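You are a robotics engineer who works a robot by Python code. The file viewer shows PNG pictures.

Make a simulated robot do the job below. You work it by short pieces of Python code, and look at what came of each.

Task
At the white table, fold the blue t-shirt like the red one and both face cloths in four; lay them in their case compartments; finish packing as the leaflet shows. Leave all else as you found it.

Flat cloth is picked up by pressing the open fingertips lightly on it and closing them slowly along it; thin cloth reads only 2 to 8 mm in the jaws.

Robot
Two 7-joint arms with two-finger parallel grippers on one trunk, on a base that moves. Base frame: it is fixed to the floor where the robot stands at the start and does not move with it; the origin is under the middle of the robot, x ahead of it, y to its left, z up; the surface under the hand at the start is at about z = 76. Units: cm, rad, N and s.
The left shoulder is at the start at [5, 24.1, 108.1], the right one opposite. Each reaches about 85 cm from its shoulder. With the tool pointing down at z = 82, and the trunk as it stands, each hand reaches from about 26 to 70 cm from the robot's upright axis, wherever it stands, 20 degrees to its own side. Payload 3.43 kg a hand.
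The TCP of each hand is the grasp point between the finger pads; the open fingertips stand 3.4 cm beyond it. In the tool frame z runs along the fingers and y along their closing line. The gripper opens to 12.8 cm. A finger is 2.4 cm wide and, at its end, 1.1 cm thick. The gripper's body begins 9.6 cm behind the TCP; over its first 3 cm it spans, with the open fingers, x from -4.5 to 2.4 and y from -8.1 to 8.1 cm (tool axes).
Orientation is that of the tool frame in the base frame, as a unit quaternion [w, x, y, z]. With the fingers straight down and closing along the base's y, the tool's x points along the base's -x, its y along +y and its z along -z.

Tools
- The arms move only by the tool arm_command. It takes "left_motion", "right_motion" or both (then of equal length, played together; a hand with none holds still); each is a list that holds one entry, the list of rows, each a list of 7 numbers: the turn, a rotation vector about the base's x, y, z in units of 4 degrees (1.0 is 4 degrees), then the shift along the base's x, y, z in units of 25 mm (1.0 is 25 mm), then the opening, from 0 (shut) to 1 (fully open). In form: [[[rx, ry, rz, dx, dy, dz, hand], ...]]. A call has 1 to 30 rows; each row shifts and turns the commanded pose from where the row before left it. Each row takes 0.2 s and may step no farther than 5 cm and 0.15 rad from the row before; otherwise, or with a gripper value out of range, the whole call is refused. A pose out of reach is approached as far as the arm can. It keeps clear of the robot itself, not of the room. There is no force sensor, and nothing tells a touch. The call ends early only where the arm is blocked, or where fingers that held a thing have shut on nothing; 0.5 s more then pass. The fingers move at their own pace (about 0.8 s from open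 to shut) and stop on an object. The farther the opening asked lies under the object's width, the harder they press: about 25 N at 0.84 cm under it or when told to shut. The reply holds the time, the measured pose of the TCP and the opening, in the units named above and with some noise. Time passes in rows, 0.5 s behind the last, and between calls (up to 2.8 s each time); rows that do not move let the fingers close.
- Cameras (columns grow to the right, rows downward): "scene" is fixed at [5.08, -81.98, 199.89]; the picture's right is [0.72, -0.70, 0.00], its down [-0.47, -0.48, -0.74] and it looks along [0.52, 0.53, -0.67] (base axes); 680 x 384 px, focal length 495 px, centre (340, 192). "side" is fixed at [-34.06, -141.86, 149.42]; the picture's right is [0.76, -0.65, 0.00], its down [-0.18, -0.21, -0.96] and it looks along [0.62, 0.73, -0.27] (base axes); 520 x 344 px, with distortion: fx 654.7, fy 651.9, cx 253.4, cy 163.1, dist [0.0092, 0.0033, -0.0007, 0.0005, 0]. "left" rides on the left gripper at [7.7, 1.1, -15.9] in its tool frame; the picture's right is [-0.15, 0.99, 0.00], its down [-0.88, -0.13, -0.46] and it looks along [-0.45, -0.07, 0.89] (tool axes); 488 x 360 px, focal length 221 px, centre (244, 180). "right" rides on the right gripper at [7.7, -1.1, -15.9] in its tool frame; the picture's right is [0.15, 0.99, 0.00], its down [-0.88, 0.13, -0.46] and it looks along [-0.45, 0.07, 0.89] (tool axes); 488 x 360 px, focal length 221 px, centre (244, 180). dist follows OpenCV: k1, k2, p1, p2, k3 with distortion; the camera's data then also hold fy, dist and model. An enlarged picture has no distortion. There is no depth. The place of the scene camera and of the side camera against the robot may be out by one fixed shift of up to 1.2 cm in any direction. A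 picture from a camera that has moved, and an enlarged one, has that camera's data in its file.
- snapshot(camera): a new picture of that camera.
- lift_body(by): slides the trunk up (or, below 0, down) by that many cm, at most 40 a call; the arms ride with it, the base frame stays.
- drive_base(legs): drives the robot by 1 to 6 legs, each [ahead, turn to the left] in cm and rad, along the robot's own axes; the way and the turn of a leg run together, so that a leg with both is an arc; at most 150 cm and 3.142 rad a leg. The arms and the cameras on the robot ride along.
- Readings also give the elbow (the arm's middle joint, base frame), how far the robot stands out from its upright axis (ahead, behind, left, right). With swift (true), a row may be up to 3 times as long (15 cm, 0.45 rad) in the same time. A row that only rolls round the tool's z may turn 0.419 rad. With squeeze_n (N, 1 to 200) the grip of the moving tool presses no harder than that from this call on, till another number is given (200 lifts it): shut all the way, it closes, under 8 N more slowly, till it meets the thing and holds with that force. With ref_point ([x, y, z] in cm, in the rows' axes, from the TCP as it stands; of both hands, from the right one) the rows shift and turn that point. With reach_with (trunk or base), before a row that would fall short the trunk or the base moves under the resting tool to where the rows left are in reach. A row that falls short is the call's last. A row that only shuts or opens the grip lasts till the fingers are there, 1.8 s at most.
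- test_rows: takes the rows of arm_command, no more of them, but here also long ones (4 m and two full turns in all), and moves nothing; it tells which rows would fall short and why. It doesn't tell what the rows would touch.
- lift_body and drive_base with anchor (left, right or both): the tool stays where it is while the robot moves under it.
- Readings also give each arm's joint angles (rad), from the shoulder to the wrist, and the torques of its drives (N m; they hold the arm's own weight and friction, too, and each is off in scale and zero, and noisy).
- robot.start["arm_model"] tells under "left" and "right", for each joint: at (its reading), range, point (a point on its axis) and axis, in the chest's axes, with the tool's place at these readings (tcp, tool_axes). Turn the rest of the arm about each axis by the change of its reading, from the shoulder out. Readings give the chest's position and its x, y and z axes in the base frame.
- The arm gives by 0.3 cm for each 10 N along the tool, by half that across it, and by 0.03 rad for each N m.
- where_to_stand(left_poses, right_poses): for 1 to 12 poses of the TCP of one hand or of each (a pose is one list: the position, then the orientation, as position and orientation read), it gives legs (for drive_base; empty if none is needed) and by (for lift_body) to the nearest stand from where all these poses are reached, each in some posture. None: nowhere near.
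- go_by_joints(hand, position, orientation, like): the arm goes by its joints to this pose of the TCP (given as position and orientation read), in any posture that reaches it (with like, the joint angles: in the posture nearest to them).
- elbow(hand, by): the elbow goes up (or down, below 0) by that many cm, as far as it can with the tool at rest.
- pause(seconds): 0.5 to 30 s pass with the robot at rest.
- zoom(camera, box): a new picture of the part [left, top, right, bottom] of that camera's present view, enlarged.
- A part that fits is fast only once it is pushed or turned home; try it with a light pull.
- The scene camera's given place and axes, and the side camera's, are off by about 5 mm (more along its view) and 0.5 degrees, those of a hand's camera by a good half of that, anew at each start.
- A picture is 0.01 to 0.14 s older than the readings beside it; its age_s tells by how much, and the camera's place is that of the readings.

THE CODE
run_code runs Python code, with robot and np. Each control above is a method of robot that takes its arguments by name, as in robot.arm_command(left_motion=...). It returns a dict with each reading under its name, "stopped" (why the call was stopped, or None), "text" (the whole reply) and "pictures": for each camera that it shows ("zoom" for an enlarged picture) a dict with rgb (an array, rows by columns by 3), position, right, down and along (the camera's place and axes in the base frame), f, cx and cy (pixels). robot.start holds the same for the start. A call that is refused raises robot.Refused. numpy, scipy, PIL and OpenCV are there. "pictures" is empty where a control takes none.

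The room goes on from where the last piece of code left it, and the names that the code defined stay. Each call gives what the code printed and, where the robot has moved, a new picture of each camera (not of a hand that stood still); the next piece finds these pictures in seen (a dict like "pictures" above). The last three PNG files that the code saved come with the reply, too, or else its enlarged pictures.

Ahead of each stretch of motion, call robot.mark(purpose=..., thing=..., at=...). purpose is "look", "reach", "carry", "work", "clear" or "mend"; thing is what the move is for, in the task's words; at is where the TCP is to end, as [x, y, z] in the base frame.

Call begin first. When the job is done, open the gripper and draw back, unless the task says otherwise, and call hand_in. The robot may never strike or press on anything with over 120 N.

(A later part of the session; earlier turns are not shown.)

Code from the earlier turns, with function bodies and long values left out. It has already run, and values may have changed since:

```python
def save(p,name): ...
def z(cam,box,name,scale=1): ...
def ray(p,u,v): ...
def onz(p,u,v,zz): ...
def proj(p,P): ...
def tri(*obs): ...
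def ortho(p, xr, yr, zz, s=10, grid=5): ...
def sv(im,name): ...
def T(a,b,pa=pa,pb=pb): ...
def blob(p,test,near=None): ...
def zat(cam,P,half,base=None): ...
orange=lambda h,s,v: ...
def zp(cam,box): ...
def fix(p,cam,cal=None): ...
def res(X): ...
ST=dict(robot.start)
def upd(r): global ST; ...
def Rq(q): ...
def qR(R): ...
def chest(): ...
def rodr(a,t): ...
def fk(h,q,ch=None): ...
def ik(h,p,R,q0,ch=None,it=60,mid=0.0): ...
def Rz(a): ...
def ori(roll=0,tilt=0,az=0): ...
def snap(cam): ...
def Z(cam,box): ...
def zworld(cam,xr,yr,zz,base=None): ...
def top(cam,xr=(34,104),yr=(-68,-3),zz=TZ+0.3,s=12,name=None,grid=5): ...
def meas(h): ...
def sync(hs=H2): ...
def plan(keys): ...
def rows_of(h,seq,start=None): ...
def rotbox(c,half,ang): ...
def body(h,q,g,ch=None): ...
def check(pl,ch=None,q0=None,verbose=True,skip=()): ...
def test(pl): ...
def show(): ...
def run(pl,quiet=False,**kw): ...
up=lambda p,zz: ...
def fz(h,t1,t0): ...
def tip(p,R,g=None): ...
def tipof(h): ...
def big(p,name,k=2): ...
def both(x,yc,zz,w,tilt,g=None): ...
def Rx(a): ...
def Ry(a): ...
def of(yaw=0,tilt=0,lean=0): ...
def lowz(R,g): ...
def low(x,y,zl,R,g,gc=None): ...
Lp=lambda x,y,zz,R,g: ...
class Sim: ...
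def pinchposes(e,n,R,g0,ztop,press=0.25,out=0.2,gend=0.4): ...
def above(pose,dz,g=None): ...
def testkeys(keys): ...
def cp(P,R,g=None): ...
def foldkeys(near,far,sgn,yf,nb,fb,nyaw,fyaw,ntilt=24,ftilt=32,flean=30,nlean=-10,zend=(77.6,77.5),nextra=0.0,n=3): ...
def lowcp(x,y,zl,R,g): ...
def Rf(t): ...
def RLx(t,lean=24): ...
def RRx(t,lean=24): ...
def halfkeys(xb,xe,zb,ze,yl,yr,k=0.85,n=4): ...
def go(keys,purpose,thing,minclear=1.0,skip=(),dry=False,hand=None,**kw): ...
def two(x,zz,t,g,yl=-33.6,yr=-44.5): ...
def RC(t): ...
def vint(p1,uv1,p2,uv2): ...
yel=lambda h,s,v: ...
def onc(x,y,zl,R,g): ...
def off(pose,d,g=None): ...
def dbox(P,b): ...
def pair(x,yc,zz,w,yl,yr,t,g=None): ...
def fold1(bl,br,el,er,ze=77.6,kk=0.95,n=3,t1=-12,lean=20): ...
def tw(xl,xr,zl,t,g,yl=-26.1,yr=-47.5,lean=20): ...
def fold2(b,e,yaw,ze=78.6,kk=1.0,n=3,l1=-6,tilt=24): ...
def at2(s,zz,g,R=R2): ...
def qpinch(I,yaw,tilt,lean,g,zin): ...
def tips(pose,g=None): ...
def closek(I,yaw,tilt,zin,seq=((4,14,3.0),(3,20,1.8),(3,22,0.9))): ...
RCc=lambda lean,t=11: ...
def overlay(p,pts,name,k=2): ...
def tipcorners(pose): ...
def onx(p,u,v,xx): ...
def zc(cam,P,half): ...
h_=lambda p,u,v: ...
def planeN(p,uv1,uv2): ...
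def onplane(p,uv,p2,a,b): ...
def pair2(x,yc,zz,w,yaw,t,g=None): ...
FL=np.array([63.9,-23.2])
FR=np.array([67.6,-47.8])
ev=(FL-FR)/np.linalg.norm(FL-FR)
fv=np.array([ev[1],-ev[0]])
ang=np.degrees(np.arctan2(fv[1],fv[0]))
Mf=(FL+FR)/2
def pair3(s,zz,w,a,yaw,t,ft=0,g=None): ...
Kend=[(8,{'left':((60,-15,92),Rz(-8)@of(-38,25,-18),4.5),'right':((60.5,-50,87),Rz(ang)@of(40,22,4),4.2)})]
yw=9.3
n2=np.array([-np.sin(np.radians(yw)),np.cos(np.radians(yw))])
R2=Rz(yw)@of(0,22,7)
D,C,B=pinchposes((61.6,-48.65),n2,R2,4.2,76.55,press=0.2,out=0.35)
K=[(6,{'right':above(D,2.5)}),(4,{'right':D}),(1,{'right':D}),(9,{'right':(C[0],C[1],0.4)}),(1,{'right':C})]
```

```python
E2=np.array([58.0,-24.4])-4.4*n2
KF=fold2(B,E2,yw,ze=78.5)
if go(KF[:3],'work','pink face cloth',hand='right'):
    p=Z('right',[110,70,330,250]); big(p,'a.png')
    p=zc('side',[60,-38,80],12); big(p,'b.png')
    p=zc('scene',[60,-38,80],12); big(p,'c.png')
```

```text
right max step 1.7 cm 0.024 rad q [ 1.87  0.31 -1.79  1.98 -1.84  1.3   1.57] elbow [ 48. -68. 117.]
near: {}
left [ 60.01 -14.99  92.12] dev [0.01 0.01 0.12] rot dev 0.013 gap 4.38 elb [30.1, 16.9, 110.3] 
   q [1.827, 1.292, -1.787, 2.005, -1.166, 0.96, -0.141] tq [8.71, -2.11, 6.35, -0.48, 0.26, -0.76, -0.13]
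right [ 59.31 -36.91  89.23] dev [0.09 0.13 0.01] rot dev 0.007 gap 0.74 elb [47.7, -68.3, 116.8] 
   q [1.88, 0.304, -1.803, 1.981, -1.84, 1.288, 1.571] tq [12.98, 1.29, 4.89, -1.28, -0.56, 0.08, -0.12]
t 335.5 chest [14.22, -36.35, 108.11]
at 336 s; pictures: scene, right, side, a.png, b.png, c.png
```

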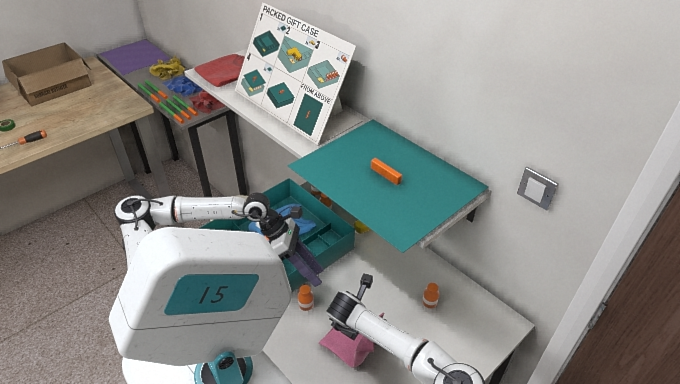

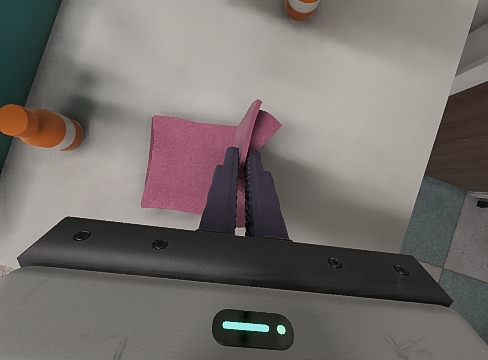

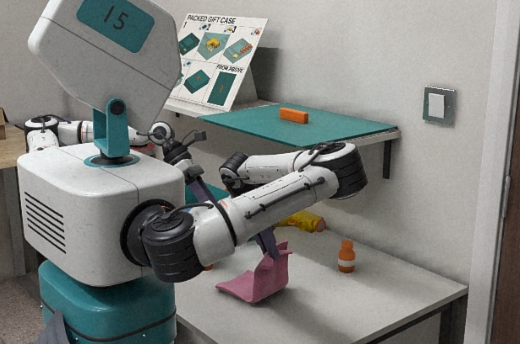

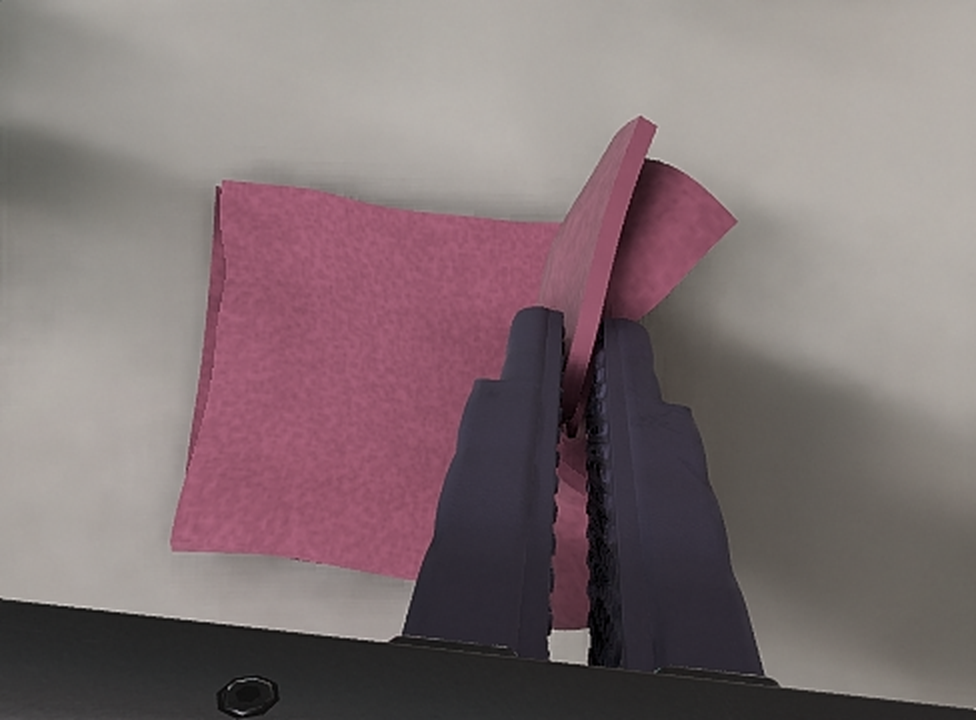

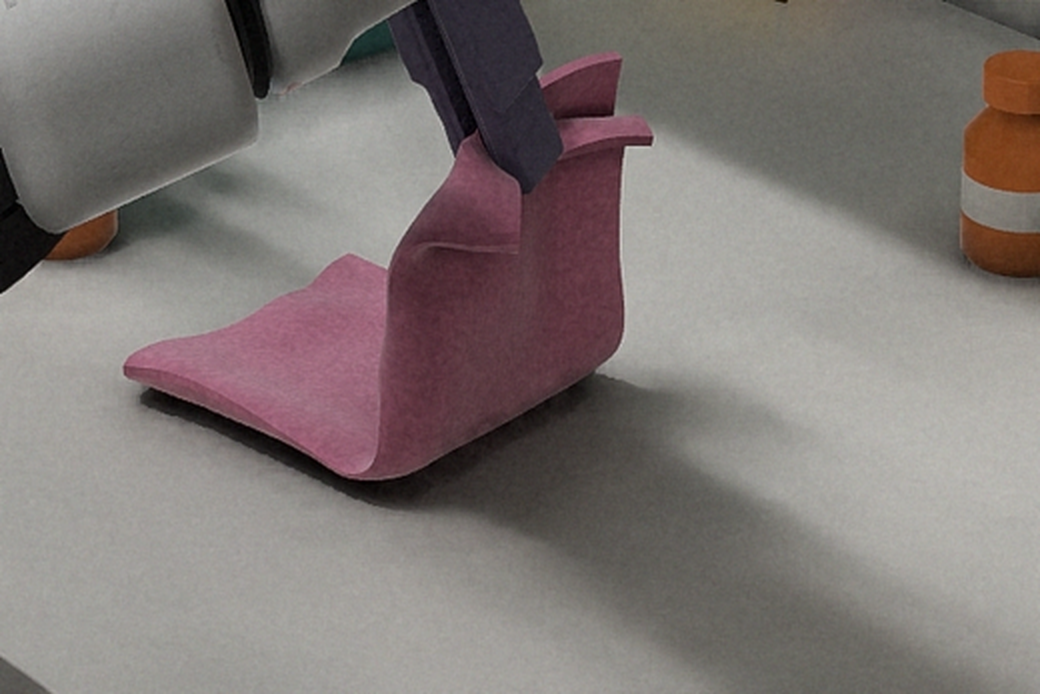

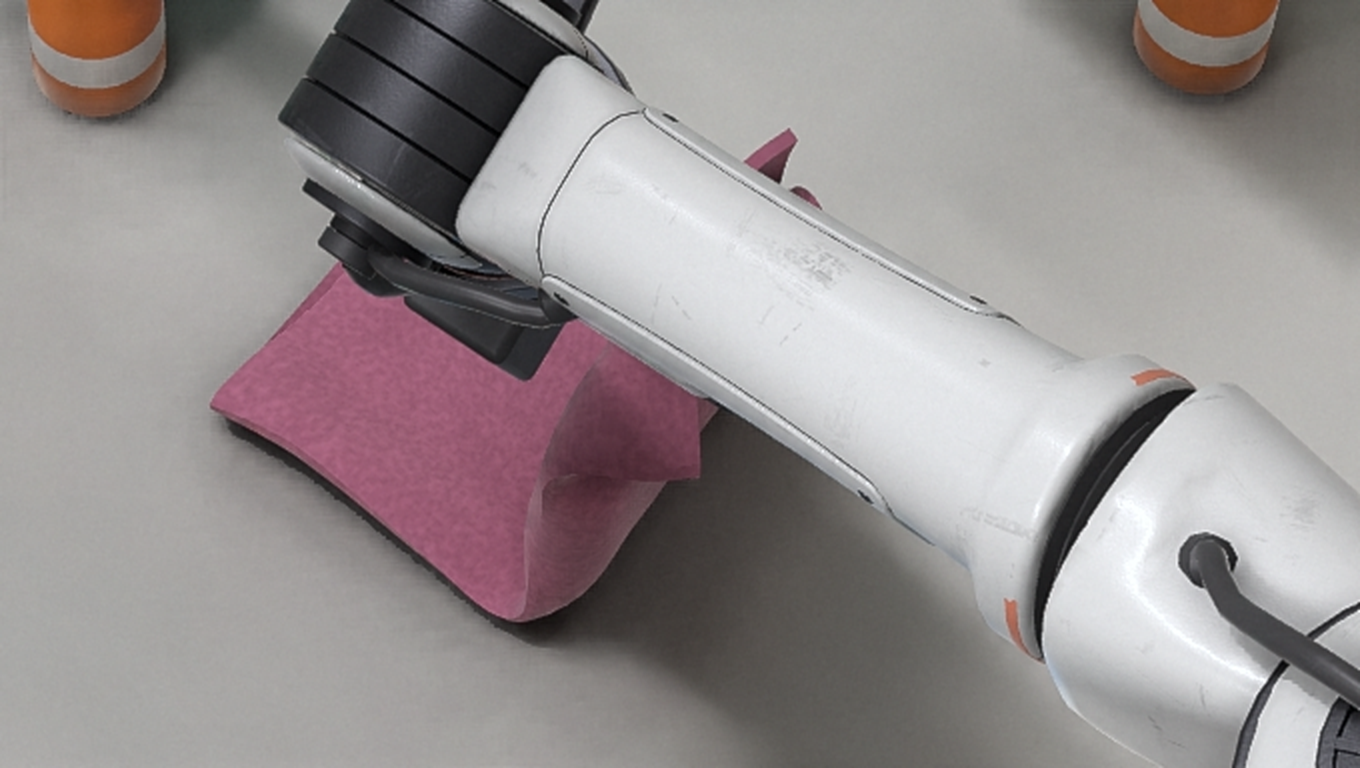

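```python
K=[(n,dict(d)) for n,d in KF[3:]]
K[-1][1]['left']=((60,-10.5,93.5),Rz(-8)@of(-30,25,-22),4.5)
K[0][1]['left']=((60,-13.2,92.6),Rz(-8)@of(-35,25,-19.5),4.5)
K[1][1]['left']=((60,-11.3,93.2),Rz(-8)@of(-32,25,-21),4.5)
if go(K,'work','pink face cloth',hand='right'):
    p=Z('right',[110,70,380,270]); big(p,'a.png')
    p=zc('left',[60,-30,78],10); big(p,'b.png')
    p=zc('scene',[60,-31,78],10); big(p,'c.png')
```

```text
left max step 0.7 cm 0.020 rad q [ 1.85  1.4  -1.77  1.96 -1.1   1.03 -0.12] elbow [ 27.  18. 110.]
right max step 1.6 cm 0.015 rad q [ 1.75 -0.09 -1.88  1.65 -1.84  1.33  1.61] elbow [ 49. -56. 113.]
near: {}
left [ 60.   -10.52  93.6 ] dev [ 0.   -0.02  0.1 ] rot dev 0.011 gap 4.38 elb [26.9, 17.9, 109.7] 
   q [1.834, 1.401, -1.752, 1.963, -1.098, 1.026, -0.127] tq [8.2, -2.8, 6.35, -0.19, 0.29, -0.72, -0.12]
right [ 58.33 -28.31  81.97] dev [ 0.14  0.15 -0.02] rot dev 0.006 gap 0.74 elb [49.3, -56.2, 113.1] 
   q [1.752, -0.089, -1.885, 1.649, -1.848, 1.326, 1.613] tq [13.44, 2.6, 4.53, -0.54, -0.54, 0.23, -0.1]
t 337.9 chest [14.21, -36.34, 108.13]
at 338 s; pictures: scene, right, left, side, a.png, b.png, c.png
```

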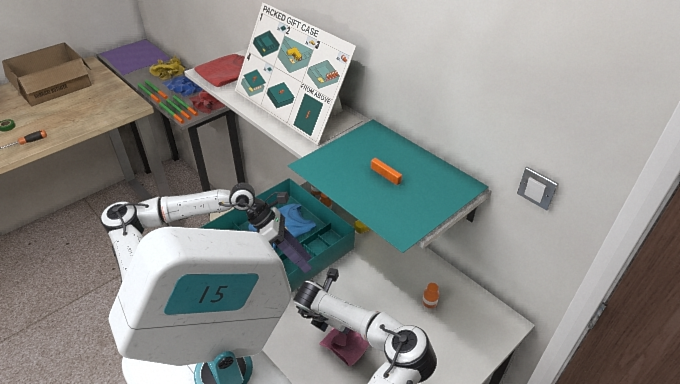

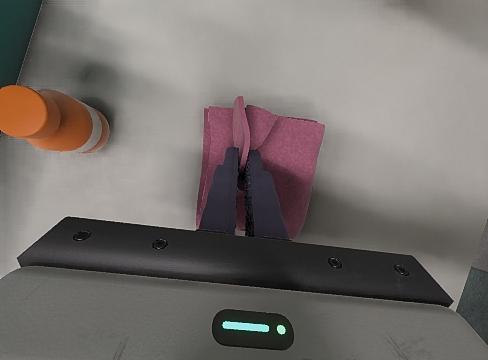

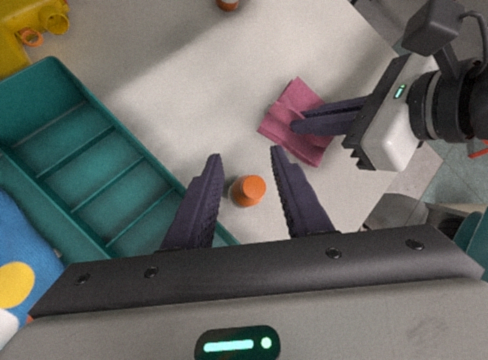

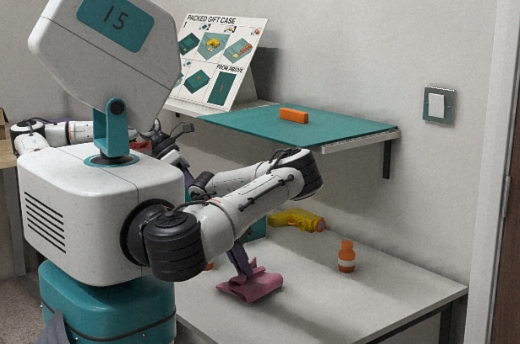

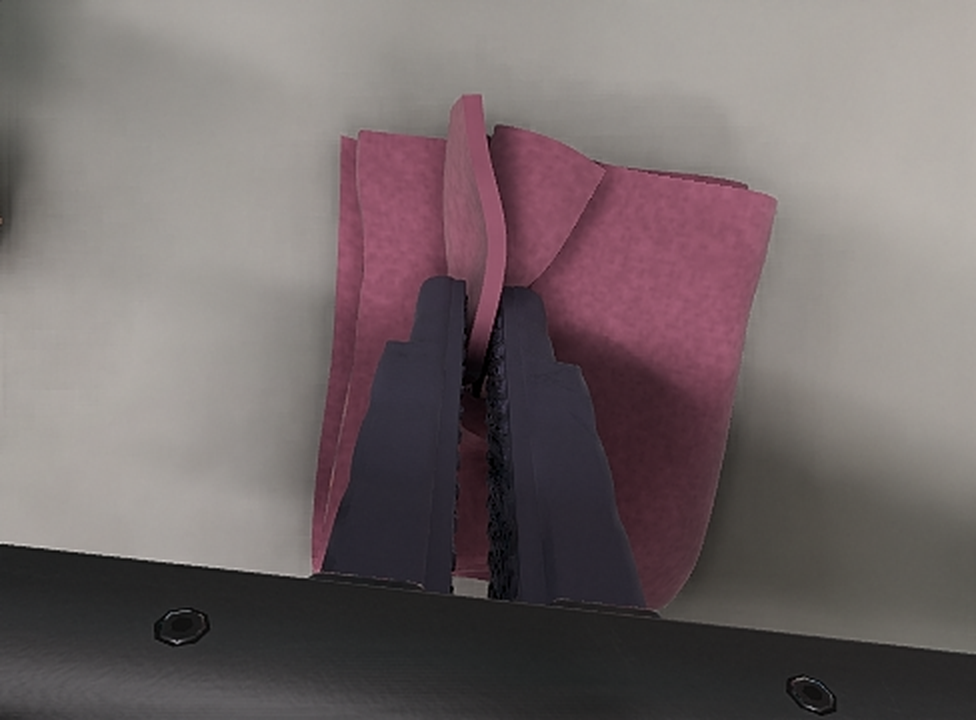

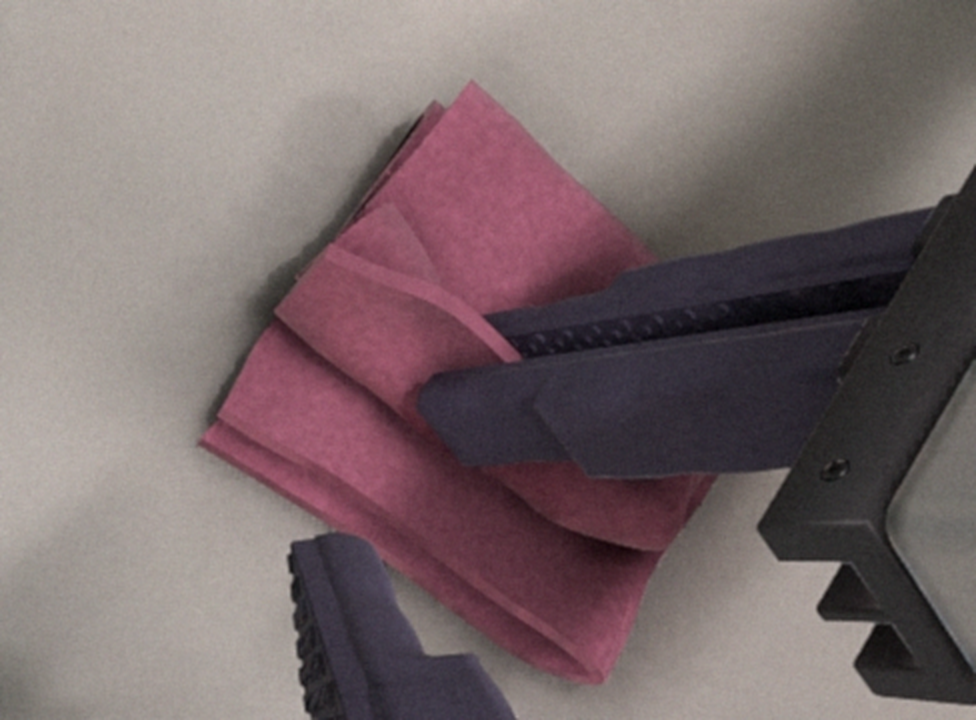

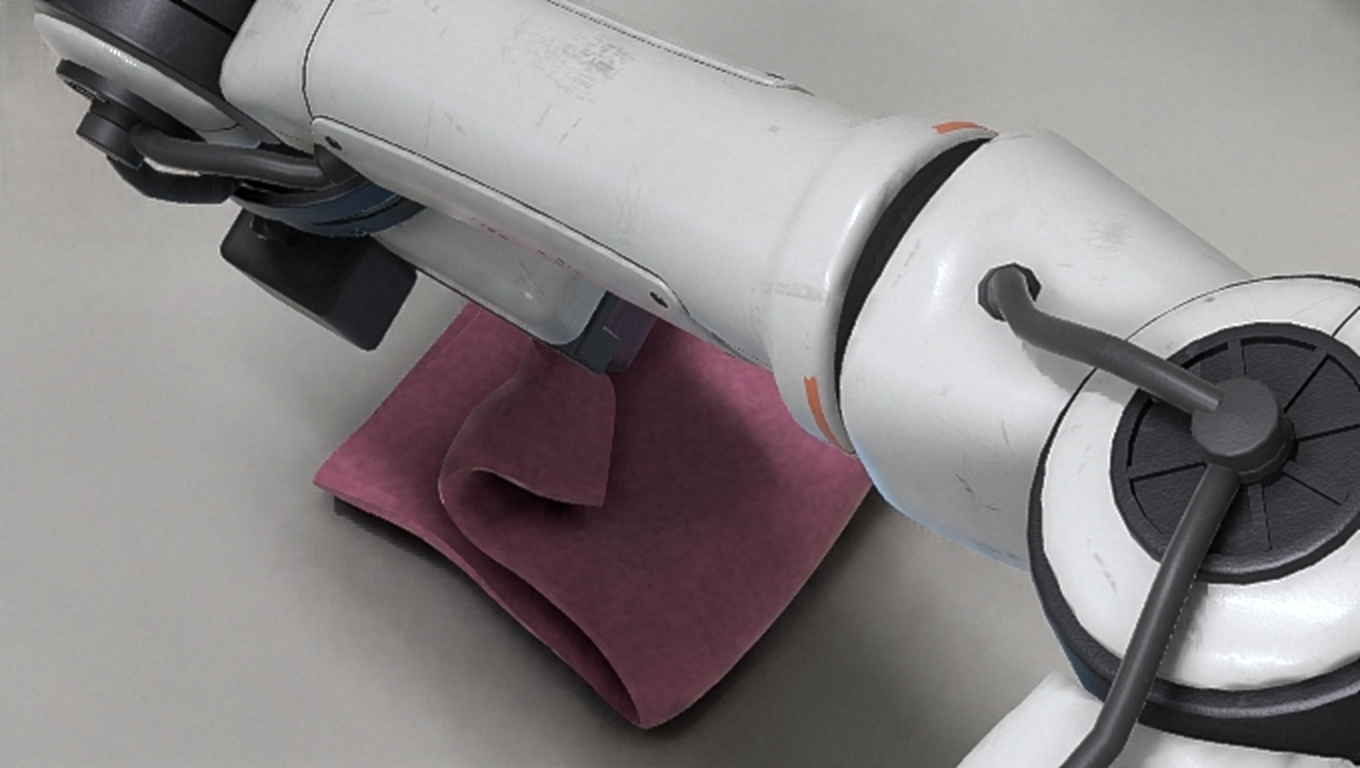

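```python
pr=Z('right',[110,70,380,270])
print('fold far',onz(pr,775/2,200/2,77.6).round(1),'left far',onz(pr,342/2,136/2,76.2).round(1))
Rr=Rz(yw)@of(0,24,-2)
e3d=lambda s,z:[*(E2+n2*s),z]
K=[(4,{'right':cp(e3d(0.9,78.8),Rr,3.2)}),(4,{'right':cp(e3d(2.9,79.0),Rz(yw)@of(0,24,4),3.2)}),(4,{'right':cp(e3d(3.0,83.2),Rz(yw)@of(0,25,8),3.2)})]
if go(K,'work','pink face cloth',hand='right'):
    p=Z('right',[140,70,400,270]); big(p,'a.png')
    p=zc('left',[60,-30,78],10); big(p,'b.png')
    p=zc('scene',[60,-31,78],10); big(p,'c.png')
```

```text
fold far [ 65.8 -35.8  77.6] left far [ 63.7 -23.6  76.2]
right max step 1.5 cm 0.026 rad q [ 1.78  0.04 -1.77  1.77 -1.86  1.22  1.67] elbow [ 49. -60. 114.]
near: {}
left [ 60.   -10.5   93.58] dev [0.   0.   0.08] rot dev 0.011 gap 4.38 elb [26.9, 17.9, 109.6] 
   q [1.834, 1.401, -1.752, 1.963, -1.098, 1.026, -0.127] tq [8.18, -2.98, 6.37, -0.28, 0.25, -0.69, -0.08]
right [ 57.89 -26.17  86.66] dev [ 0.11  0.18 -0.01] rot dev 0.010 gap 3.23 elb [49.5, -60.4, 113.8] 
   q [1.766, 0.047, -1.761, 1.766, -1.869, 1.218, 1.669] tq [12.81, 1.35, 4.66, -0.86, -0.51, 0.03, -0.14]
t 340.7 chest [14.22, -36.32, 108.13]
at 341 s; pictures: scene, right, side, a.png, b.png, c.png
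```

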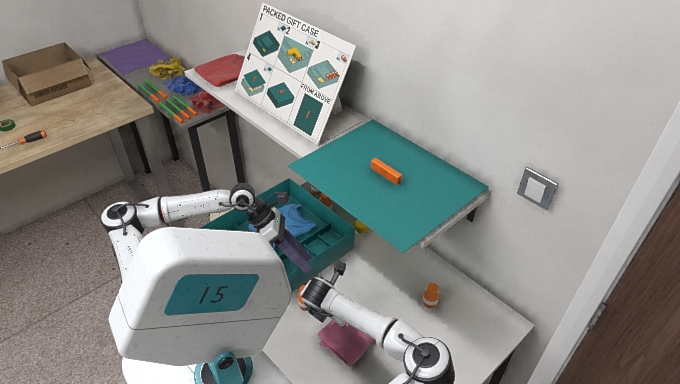

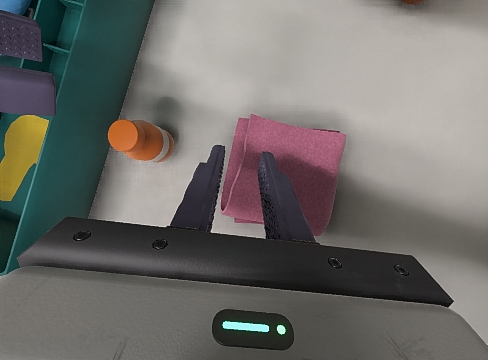

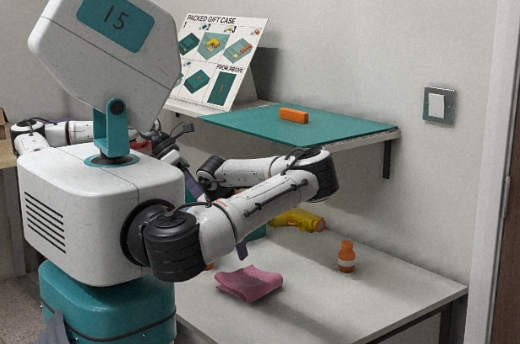

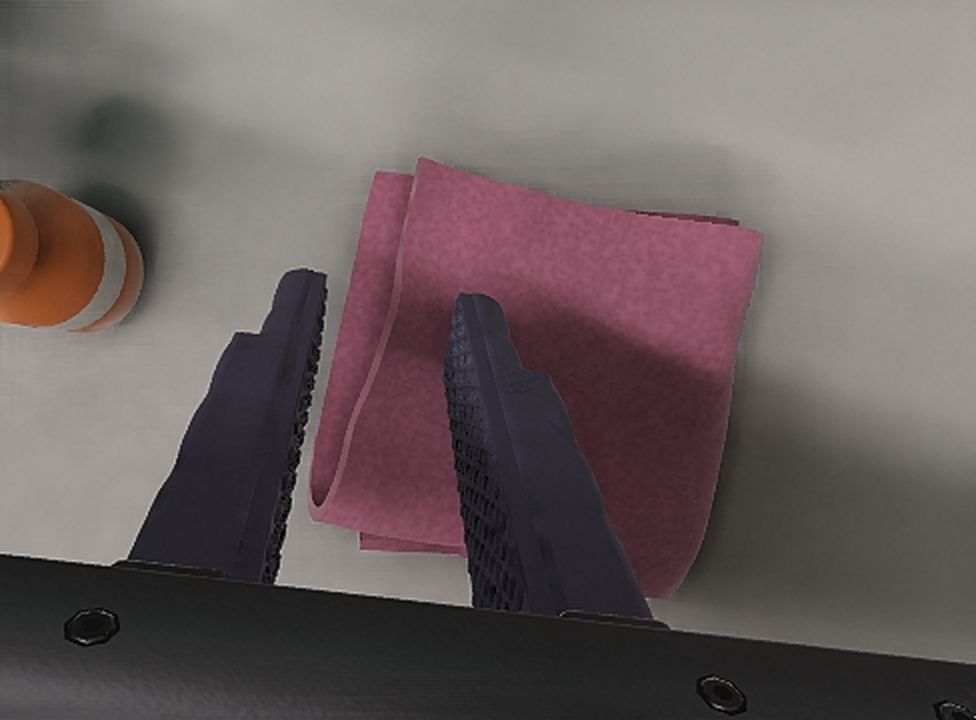

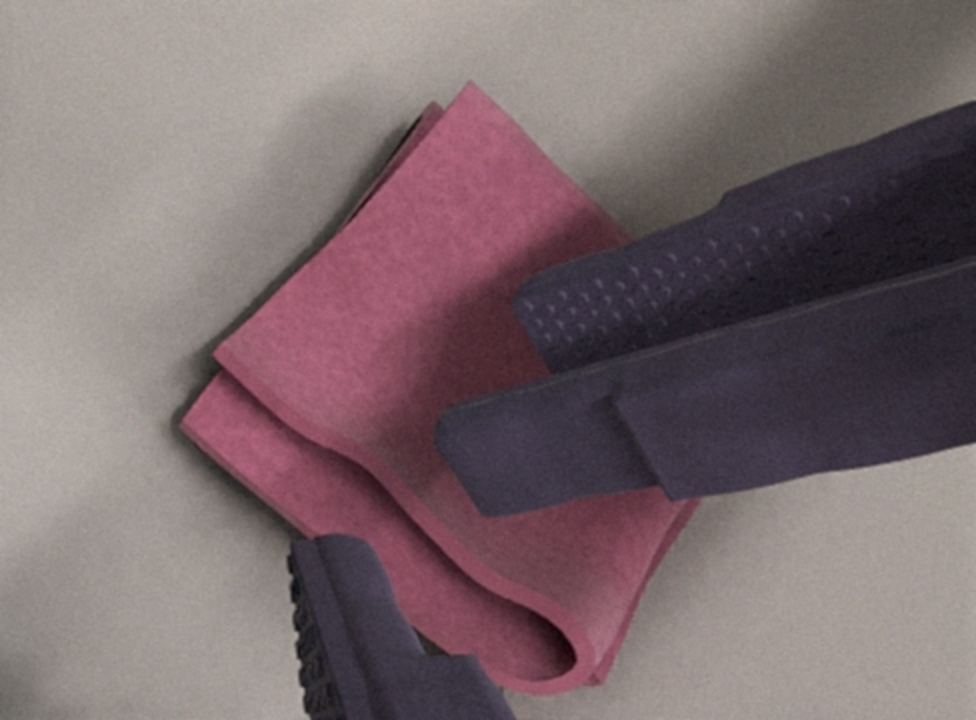

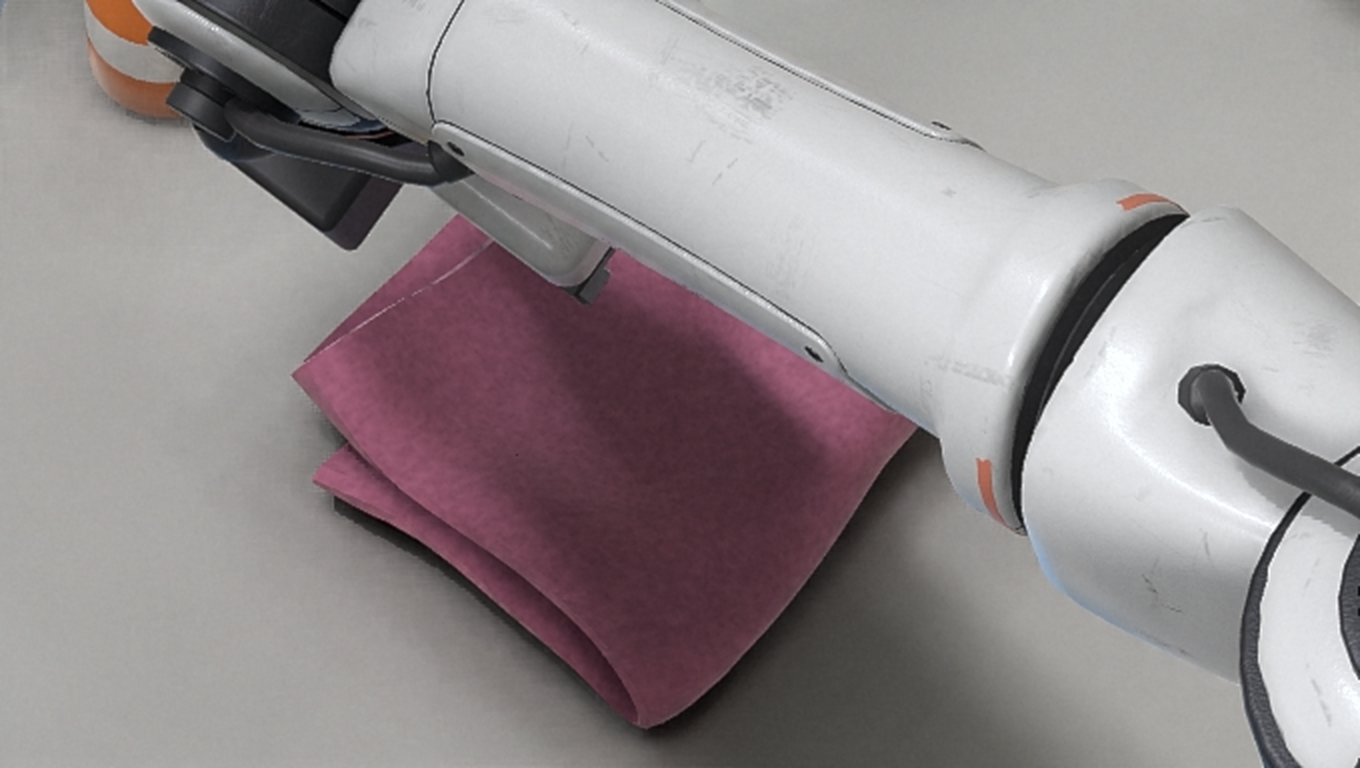

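```python
yw=8.5; u=np.array([-np.sin(np.radians(yw)),np.cos(np.radians(yw))]); E=np.array([59.7,-36.85]); I=E+u*4.2
P0=qpinch(I,yw,12,9,5.0,77.05); pre=above(P0,4.5)
K1=[(6,{'right':((57,-42,89),Rz(9)@of(0,25,5),3.8),'left':((58,-14,93),Rz(0)@of(-15,22,-14),4.5)}),
    (7,{'right':((55,-58,89),of(5,22,0),4.3),'left':((58,-26,88.5),Rz(6)@of(-3,16,2),5.0)}),
    (5,{'right':((54,-62,88),of(0,20,0),4.3),'left':pre})]
if go(K1,'reach','pink face cloth',hand='left'):
    pL=Z('left',[140,80,320,230]); overlay(pL,tipcorners(P0),'a.png')
    pS=zc('scene',[60,-32,78],10); overlay(pS,tipcorners(P0),'b.png')
```

```text
left max step 2.2 cm 0.071 rad q [ 1.8   0.11 -1.85  1.6  -1.55  1.48  1.61] elbow [ 50. -11. 115.]
right max step 2.8 cm 0.019 rad q [ 1.96  1.17 -1.92  2.35 -1.78  1.34  1.2 ] elbow [ 32. -88. 113.]
near: {('left', 'b1'): (3.8, 9, 'finger')}
left [ 59.8  -35.66  84.71] dev [ 0.01 -0.02  0.06] rot dev 0.007 gap 4.99 elb [49.8, -11.3, 115.0] 
   q [1.812, 0.105, -1.864, 1.604, -1.541, 1.463, 1.611] tq [12.84, 0.34, 5.57, -1.53, -0.25, 0.11, -0.15]
right [ 54.14 -61.91  87.97] dev [ 0.14  0.09 -0.03] rot dev 0.011 gap 4.13 elb [31.7, -88.5, 112.7] 
   q [1.951, 1.169, -1.909, 2.353, -1.785, 1.33, 1.189] tq [8.38, -2.59, 3.9, -0.68, -0.34, 0.03, -0.07]
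t 344.9 chest [14.21, -36.31, 108.14]
at 345 s; pictures: scene, right, left, side, a.png, b.png
```

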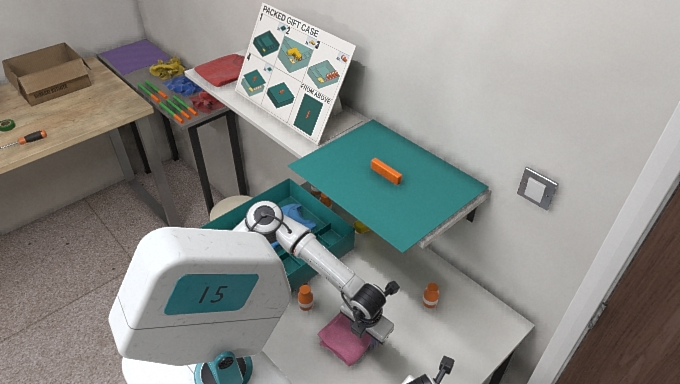

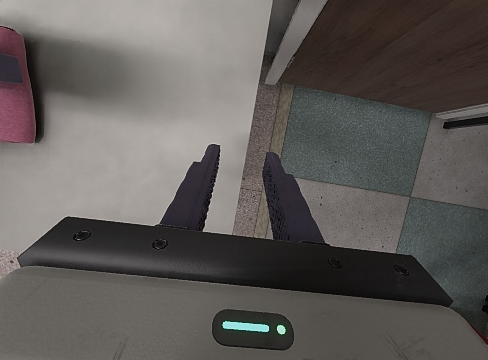

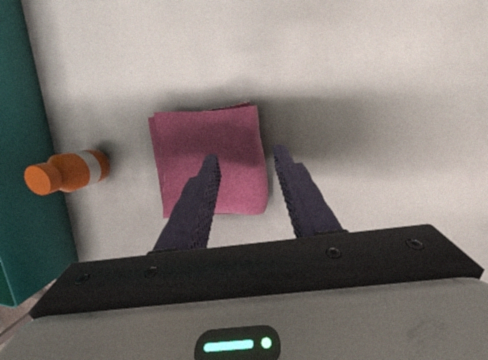

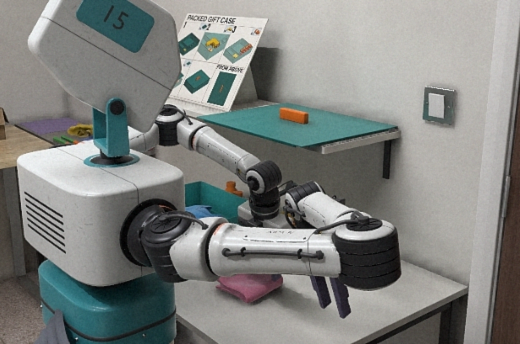

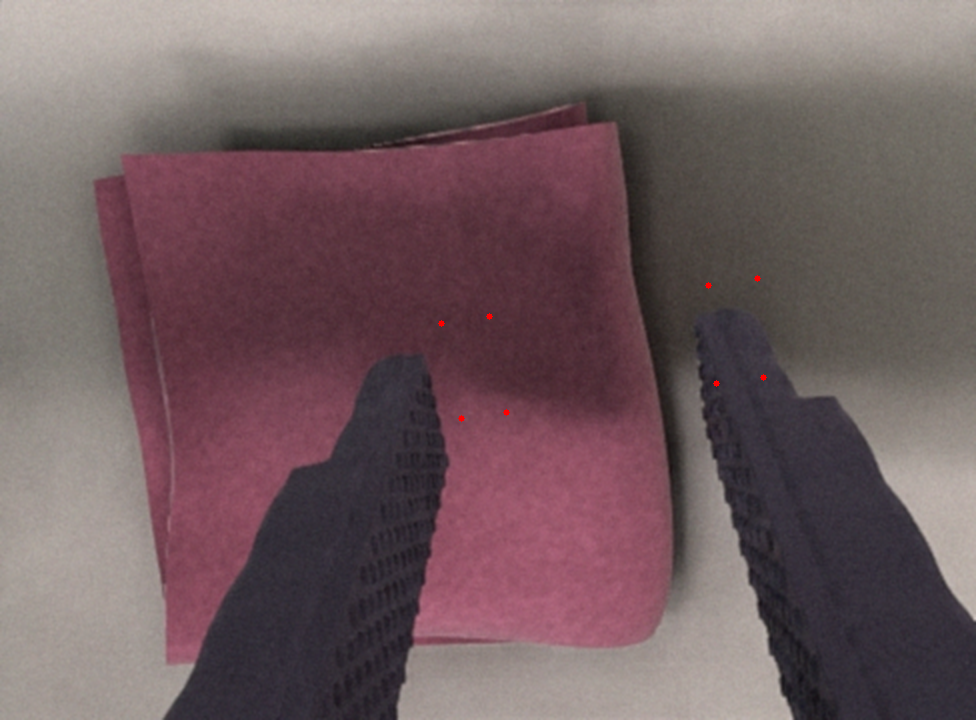

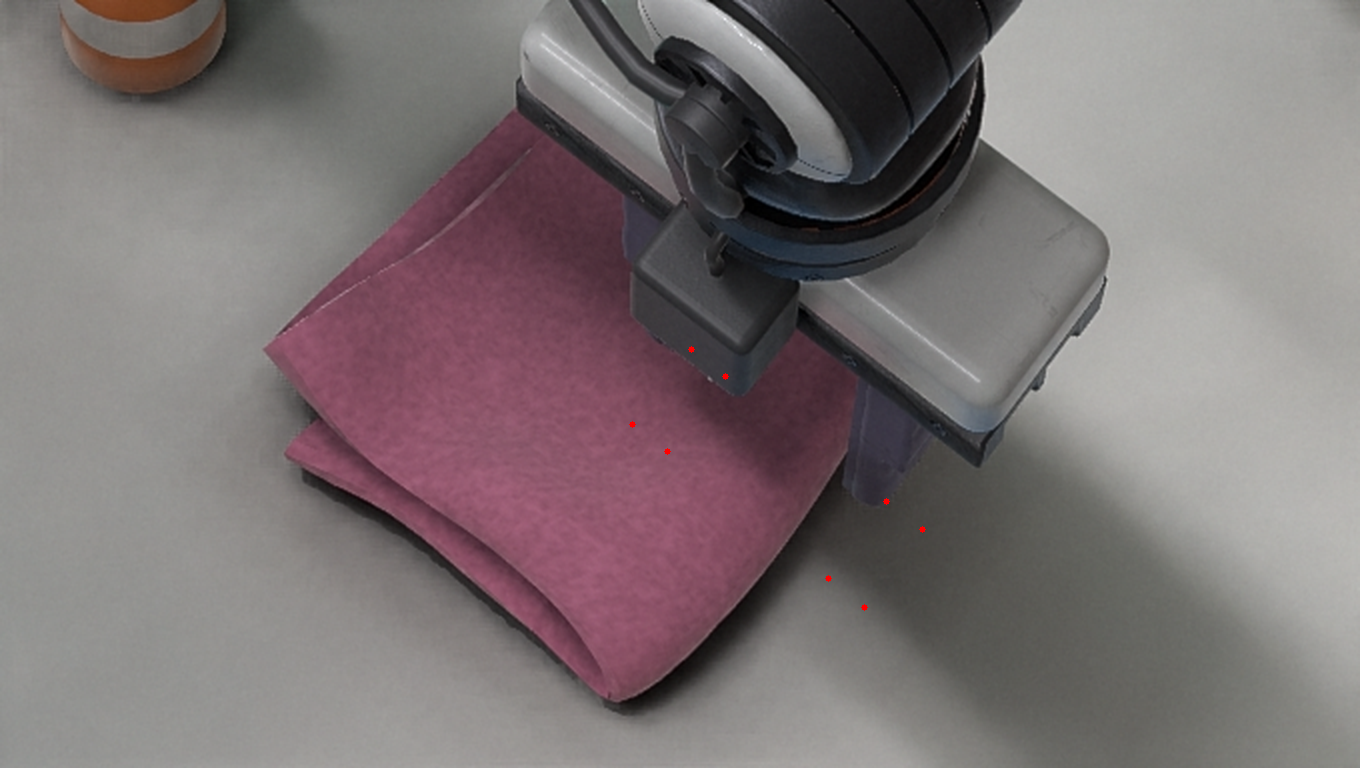

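```python
yw=11; I=I+u*0.5
P0=qpinch(I,yw,12,9,5.0,77.05)
ok=go([(5,{'left':P0}),(1,{'left':P0})]+closek(I,yw,12,77.05),'reach','pink face cloth',hand='left')
pL=Z('left',[130,90,340,260]); sv(pL['rgb'],'a.png')
if ok and 0.8<ST['left_finger_gap']<2.5:
    K4a=[(6,{'left':cp([57.5,-31,84],Rz(yw)@of(0,12,22))}),(7,{'left':cp([52.5,-26,94],Rz(8)@of(0,12,20))})]
    go(K4a,'carry','pink face cloth',hand='left')
    pS=zworld('scene',(42,64),(-36,-14),88); sv(pS['rgb'],'b.png')
    pL=Z('left',[130,90,340,260]); sv(pL['rgb'],'c.png')
```

```text
left max step 1.5 cm 0.035 rad q [ 1.73 -0.05 -1.98  1.43 -1.53  1.58  1.6 ] elbow [ 50. -16. 112.]
near: {}
left [ 59.62 -33.88  80.4 ] dev [ 0.02 -0.02  0.24] rot dev 0.010 gap 1.18 elb [50.1, -15.9, 112.4] 
   q [1.733, -0.045, -1.972, 1.436, -1.541, 1.585, 1.599] tq [12.59, 0.23, 4.39, -0.87, -0.18, 0.02, -0.01]
right [ 54.13 -61.91  87.98] dev [ 0.13  0.09 -0.02] rot dev 0.012 gap 4.13 elb [31.7, -88.5, 112.7] 
   q [1.951, 1.169, -1.909, 2.353, -1.785, 1.33, 1.189] tq [8.61, -1.47, 3.9, -0.5, -0.33, -0.04, -0.12]
t 348.9 chest [14.2, -36.33, 108.14]
left max step 2.1 cm 0.009 rad q [ 2.07  0.28 -1.73  1.88 -1.29  1.79  1.63] elbow [ 46.  -6. 122.]
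near: {}
left [ 52.99 -27.13  97.42] dev [0.05 0.03 0.1 ] rot dev 0.007 gap 1.15 elb [45.7, -6.1, 123.7] 
   q [2.122, 0.272, -1.773, 1.878, -1.26, 1.749, 1.614] tq [10.89, 0.57, 4.91, -2.7, -0.21, 0.35, -0.17]
right [ 54.14 -61.93  87.94] dev [ 0.14  0.07 -0.06] rot dev 0.012 gap 4.13 elb [31.7, -88.5, 112.6] 
   q [1.951, 1.169, -1.909, 2.353, -1.784, 1.33, 1.187] tq [9.18, -2.45, 4.45, -0.46, -0.32, 0.03, -0.07]
t 352.0 chest [14.23, -36.34, 108.09]
at 353 s; pictures: scene, left, side, a.png, b.png, c.png
```

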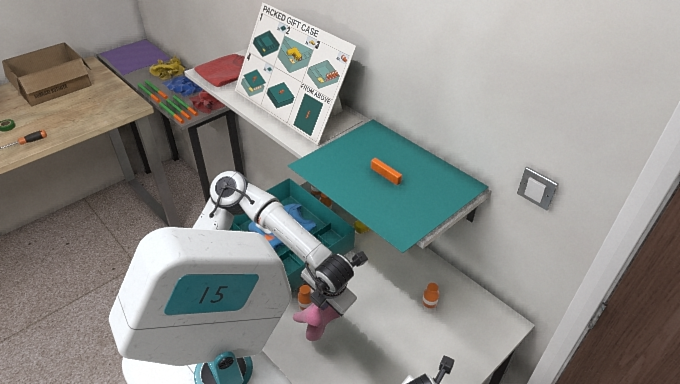

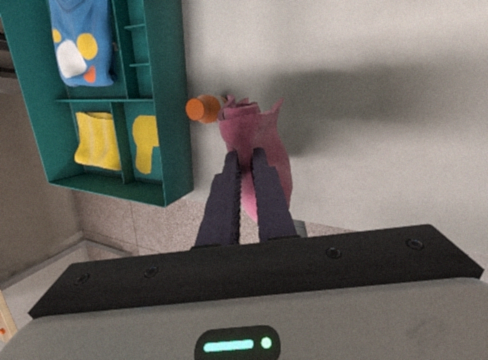

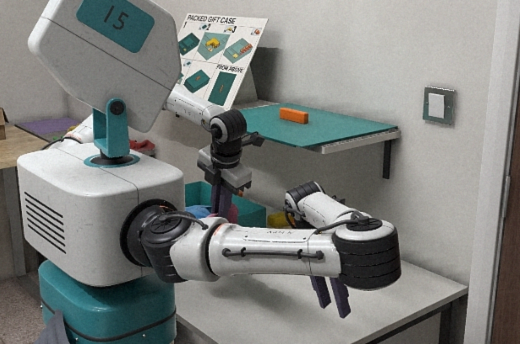

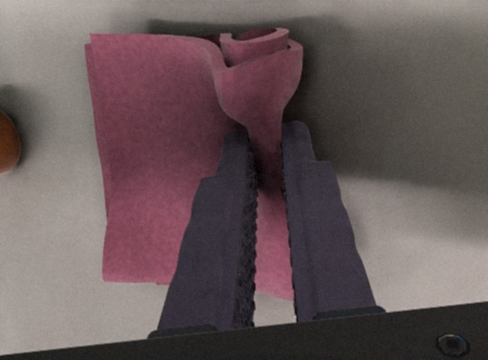

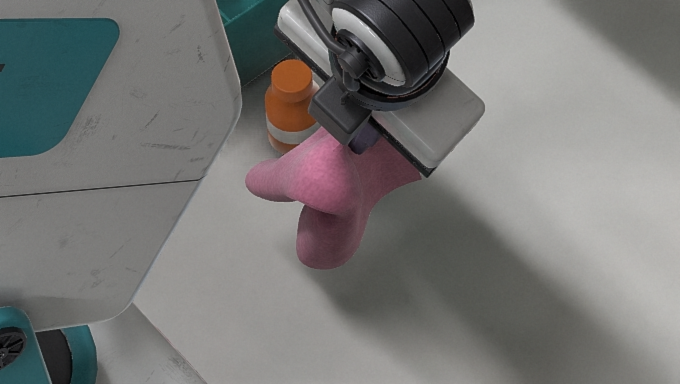

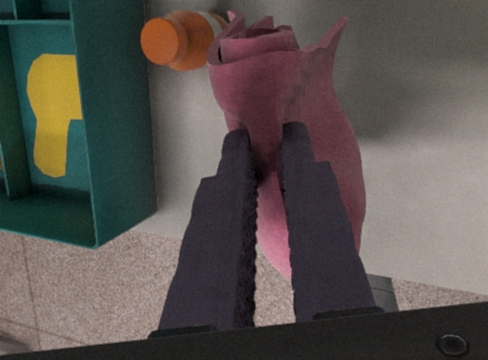

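```python
for uv in((349,16),(360,150),(365,215),(232,10),(272,18)):
    print(uv,[onz(pL,*uv,zz).round(1) for zz in(84.5,86,88)])
for uv in((322,268),(248,182)):
    print(uv,[onx(pS,*uv,xx) for xx in (46.5,47.5,48.5)])
print(tri((pL,349,16),(pS,421,180)))
py=zworld('left',(42,62),(8,28),78); big(py,'a.png')
ps=zc('side',[53,-26,89],9); big(ps,'b.png')
```

```text
(349, 16) [array([ 59.3, -27. ,  84.5]), array([ 59.2, -27.3,  86. ]), array([ 59.1, -27.7,  88. ])]
(360, 150) [array([ 51.6, -28. ,  84.5]), array([ 51.9, -28.2,  86. ]), array([ 52.4, -28.6,  88. ])]
(365, 215) [array([ 47.4, -28.5,  84.5]), array([ 47.9, -28.7,  86. ]), array([ 48.7, -29.1,  88. ])]
(232, 10) [array([ 59.9, -19.6,  84.5]), array([ 59.8, -20.3,  86. ]), array([ 59.6, -21.3,  88. ])]
(272, 18) [array([ 59.3, -22.2,  84.5]), array([ 59.3, -22.8,  86. ]), array([ 59.2, -23.6,  88. ])]
(322, 268) [array([ 46.5, -30.5,  89.9]), array([ 47.5, -29.2,  87.3]), array([ 48.5, -28. ,  84.7])]
(248, 182) [array([ 46.5, -23.1,  91.9]), array([ 47.5, -21.7,  89.3]), array([ 48.5, -20.3,  86.7])]
(array([ 59.41, -26.51,  82.32]), [0.04, 0.04])
at 353 s; pictures: a.png, b.png
```

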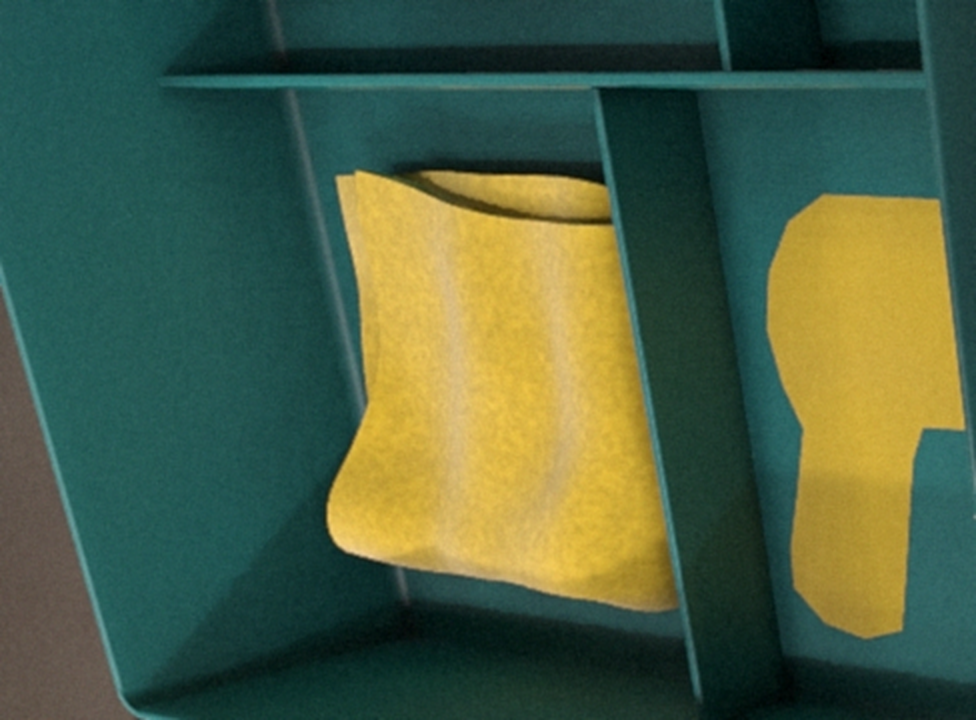

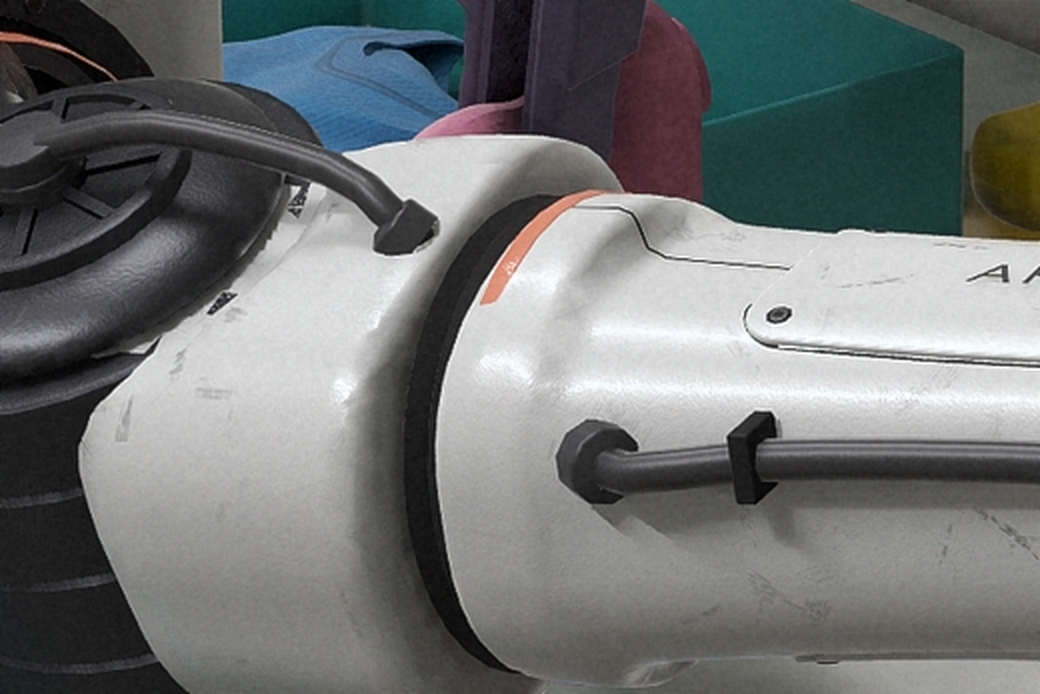

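```python
K4b=[(4,{'left':cp([51.6,-19,97.5],Rz(6)@of(0,12,20))}),(7,{'left':cp([51.2,1,98],Rz(2)@of(0,11,21))}),(7,{'left':cp([51.2,18.5,96],RCc(22,10))}),(4,{'left':cp([51.2,20.3,91],RCc(24,10))}),(4,{'left':cp([51.2,24.6,88.6],RCc(32,10))})]
if go(K4b,'carry','pink face cloth',hand='left'):
    pL=Z('left',[130,70,380,270]); big(pL,'a.png')
    print(pL['position'])
```

```text
left max step 3.1 cm 0.035 rad q [ 2.16  1.69 -2.01  2.01 -2.16  1.71  0.18] elbow [ 19.  19. 106.]
near: {}
left [51.56 22.75 91.7 ] dev [0.01 0.03 0.11] rot dev 0.011 gap 1.15 elb [18.5, 18.7, 105.9] 
   q [2.227, 1.705, -2.056, 2.016, -2.161, 1.716, 0.164] tq [5.34, -7.94, 6.3, 0.55, -0.84, -0.19, -0.13]
right [ 54.14 -61.91  87.98] dev [ 0.14  0.09 -0.02] rot dev 0.012 gap 4.13 elb [31.7, -88.5, 112.6] 
   q [1.951, 1.169, -1.909, 2.353, -1.784, 1.33, 1.187] tq [8.27, -1.77, 3.77, -0.39, -0.4, -0.04, -0.1]
t 358.5 chest [14.21, -36.33, 108.1]
[ 56.0879765   13.08604682 105.27165694]
at 359 s; pictures: scene, left, side, a.png
```

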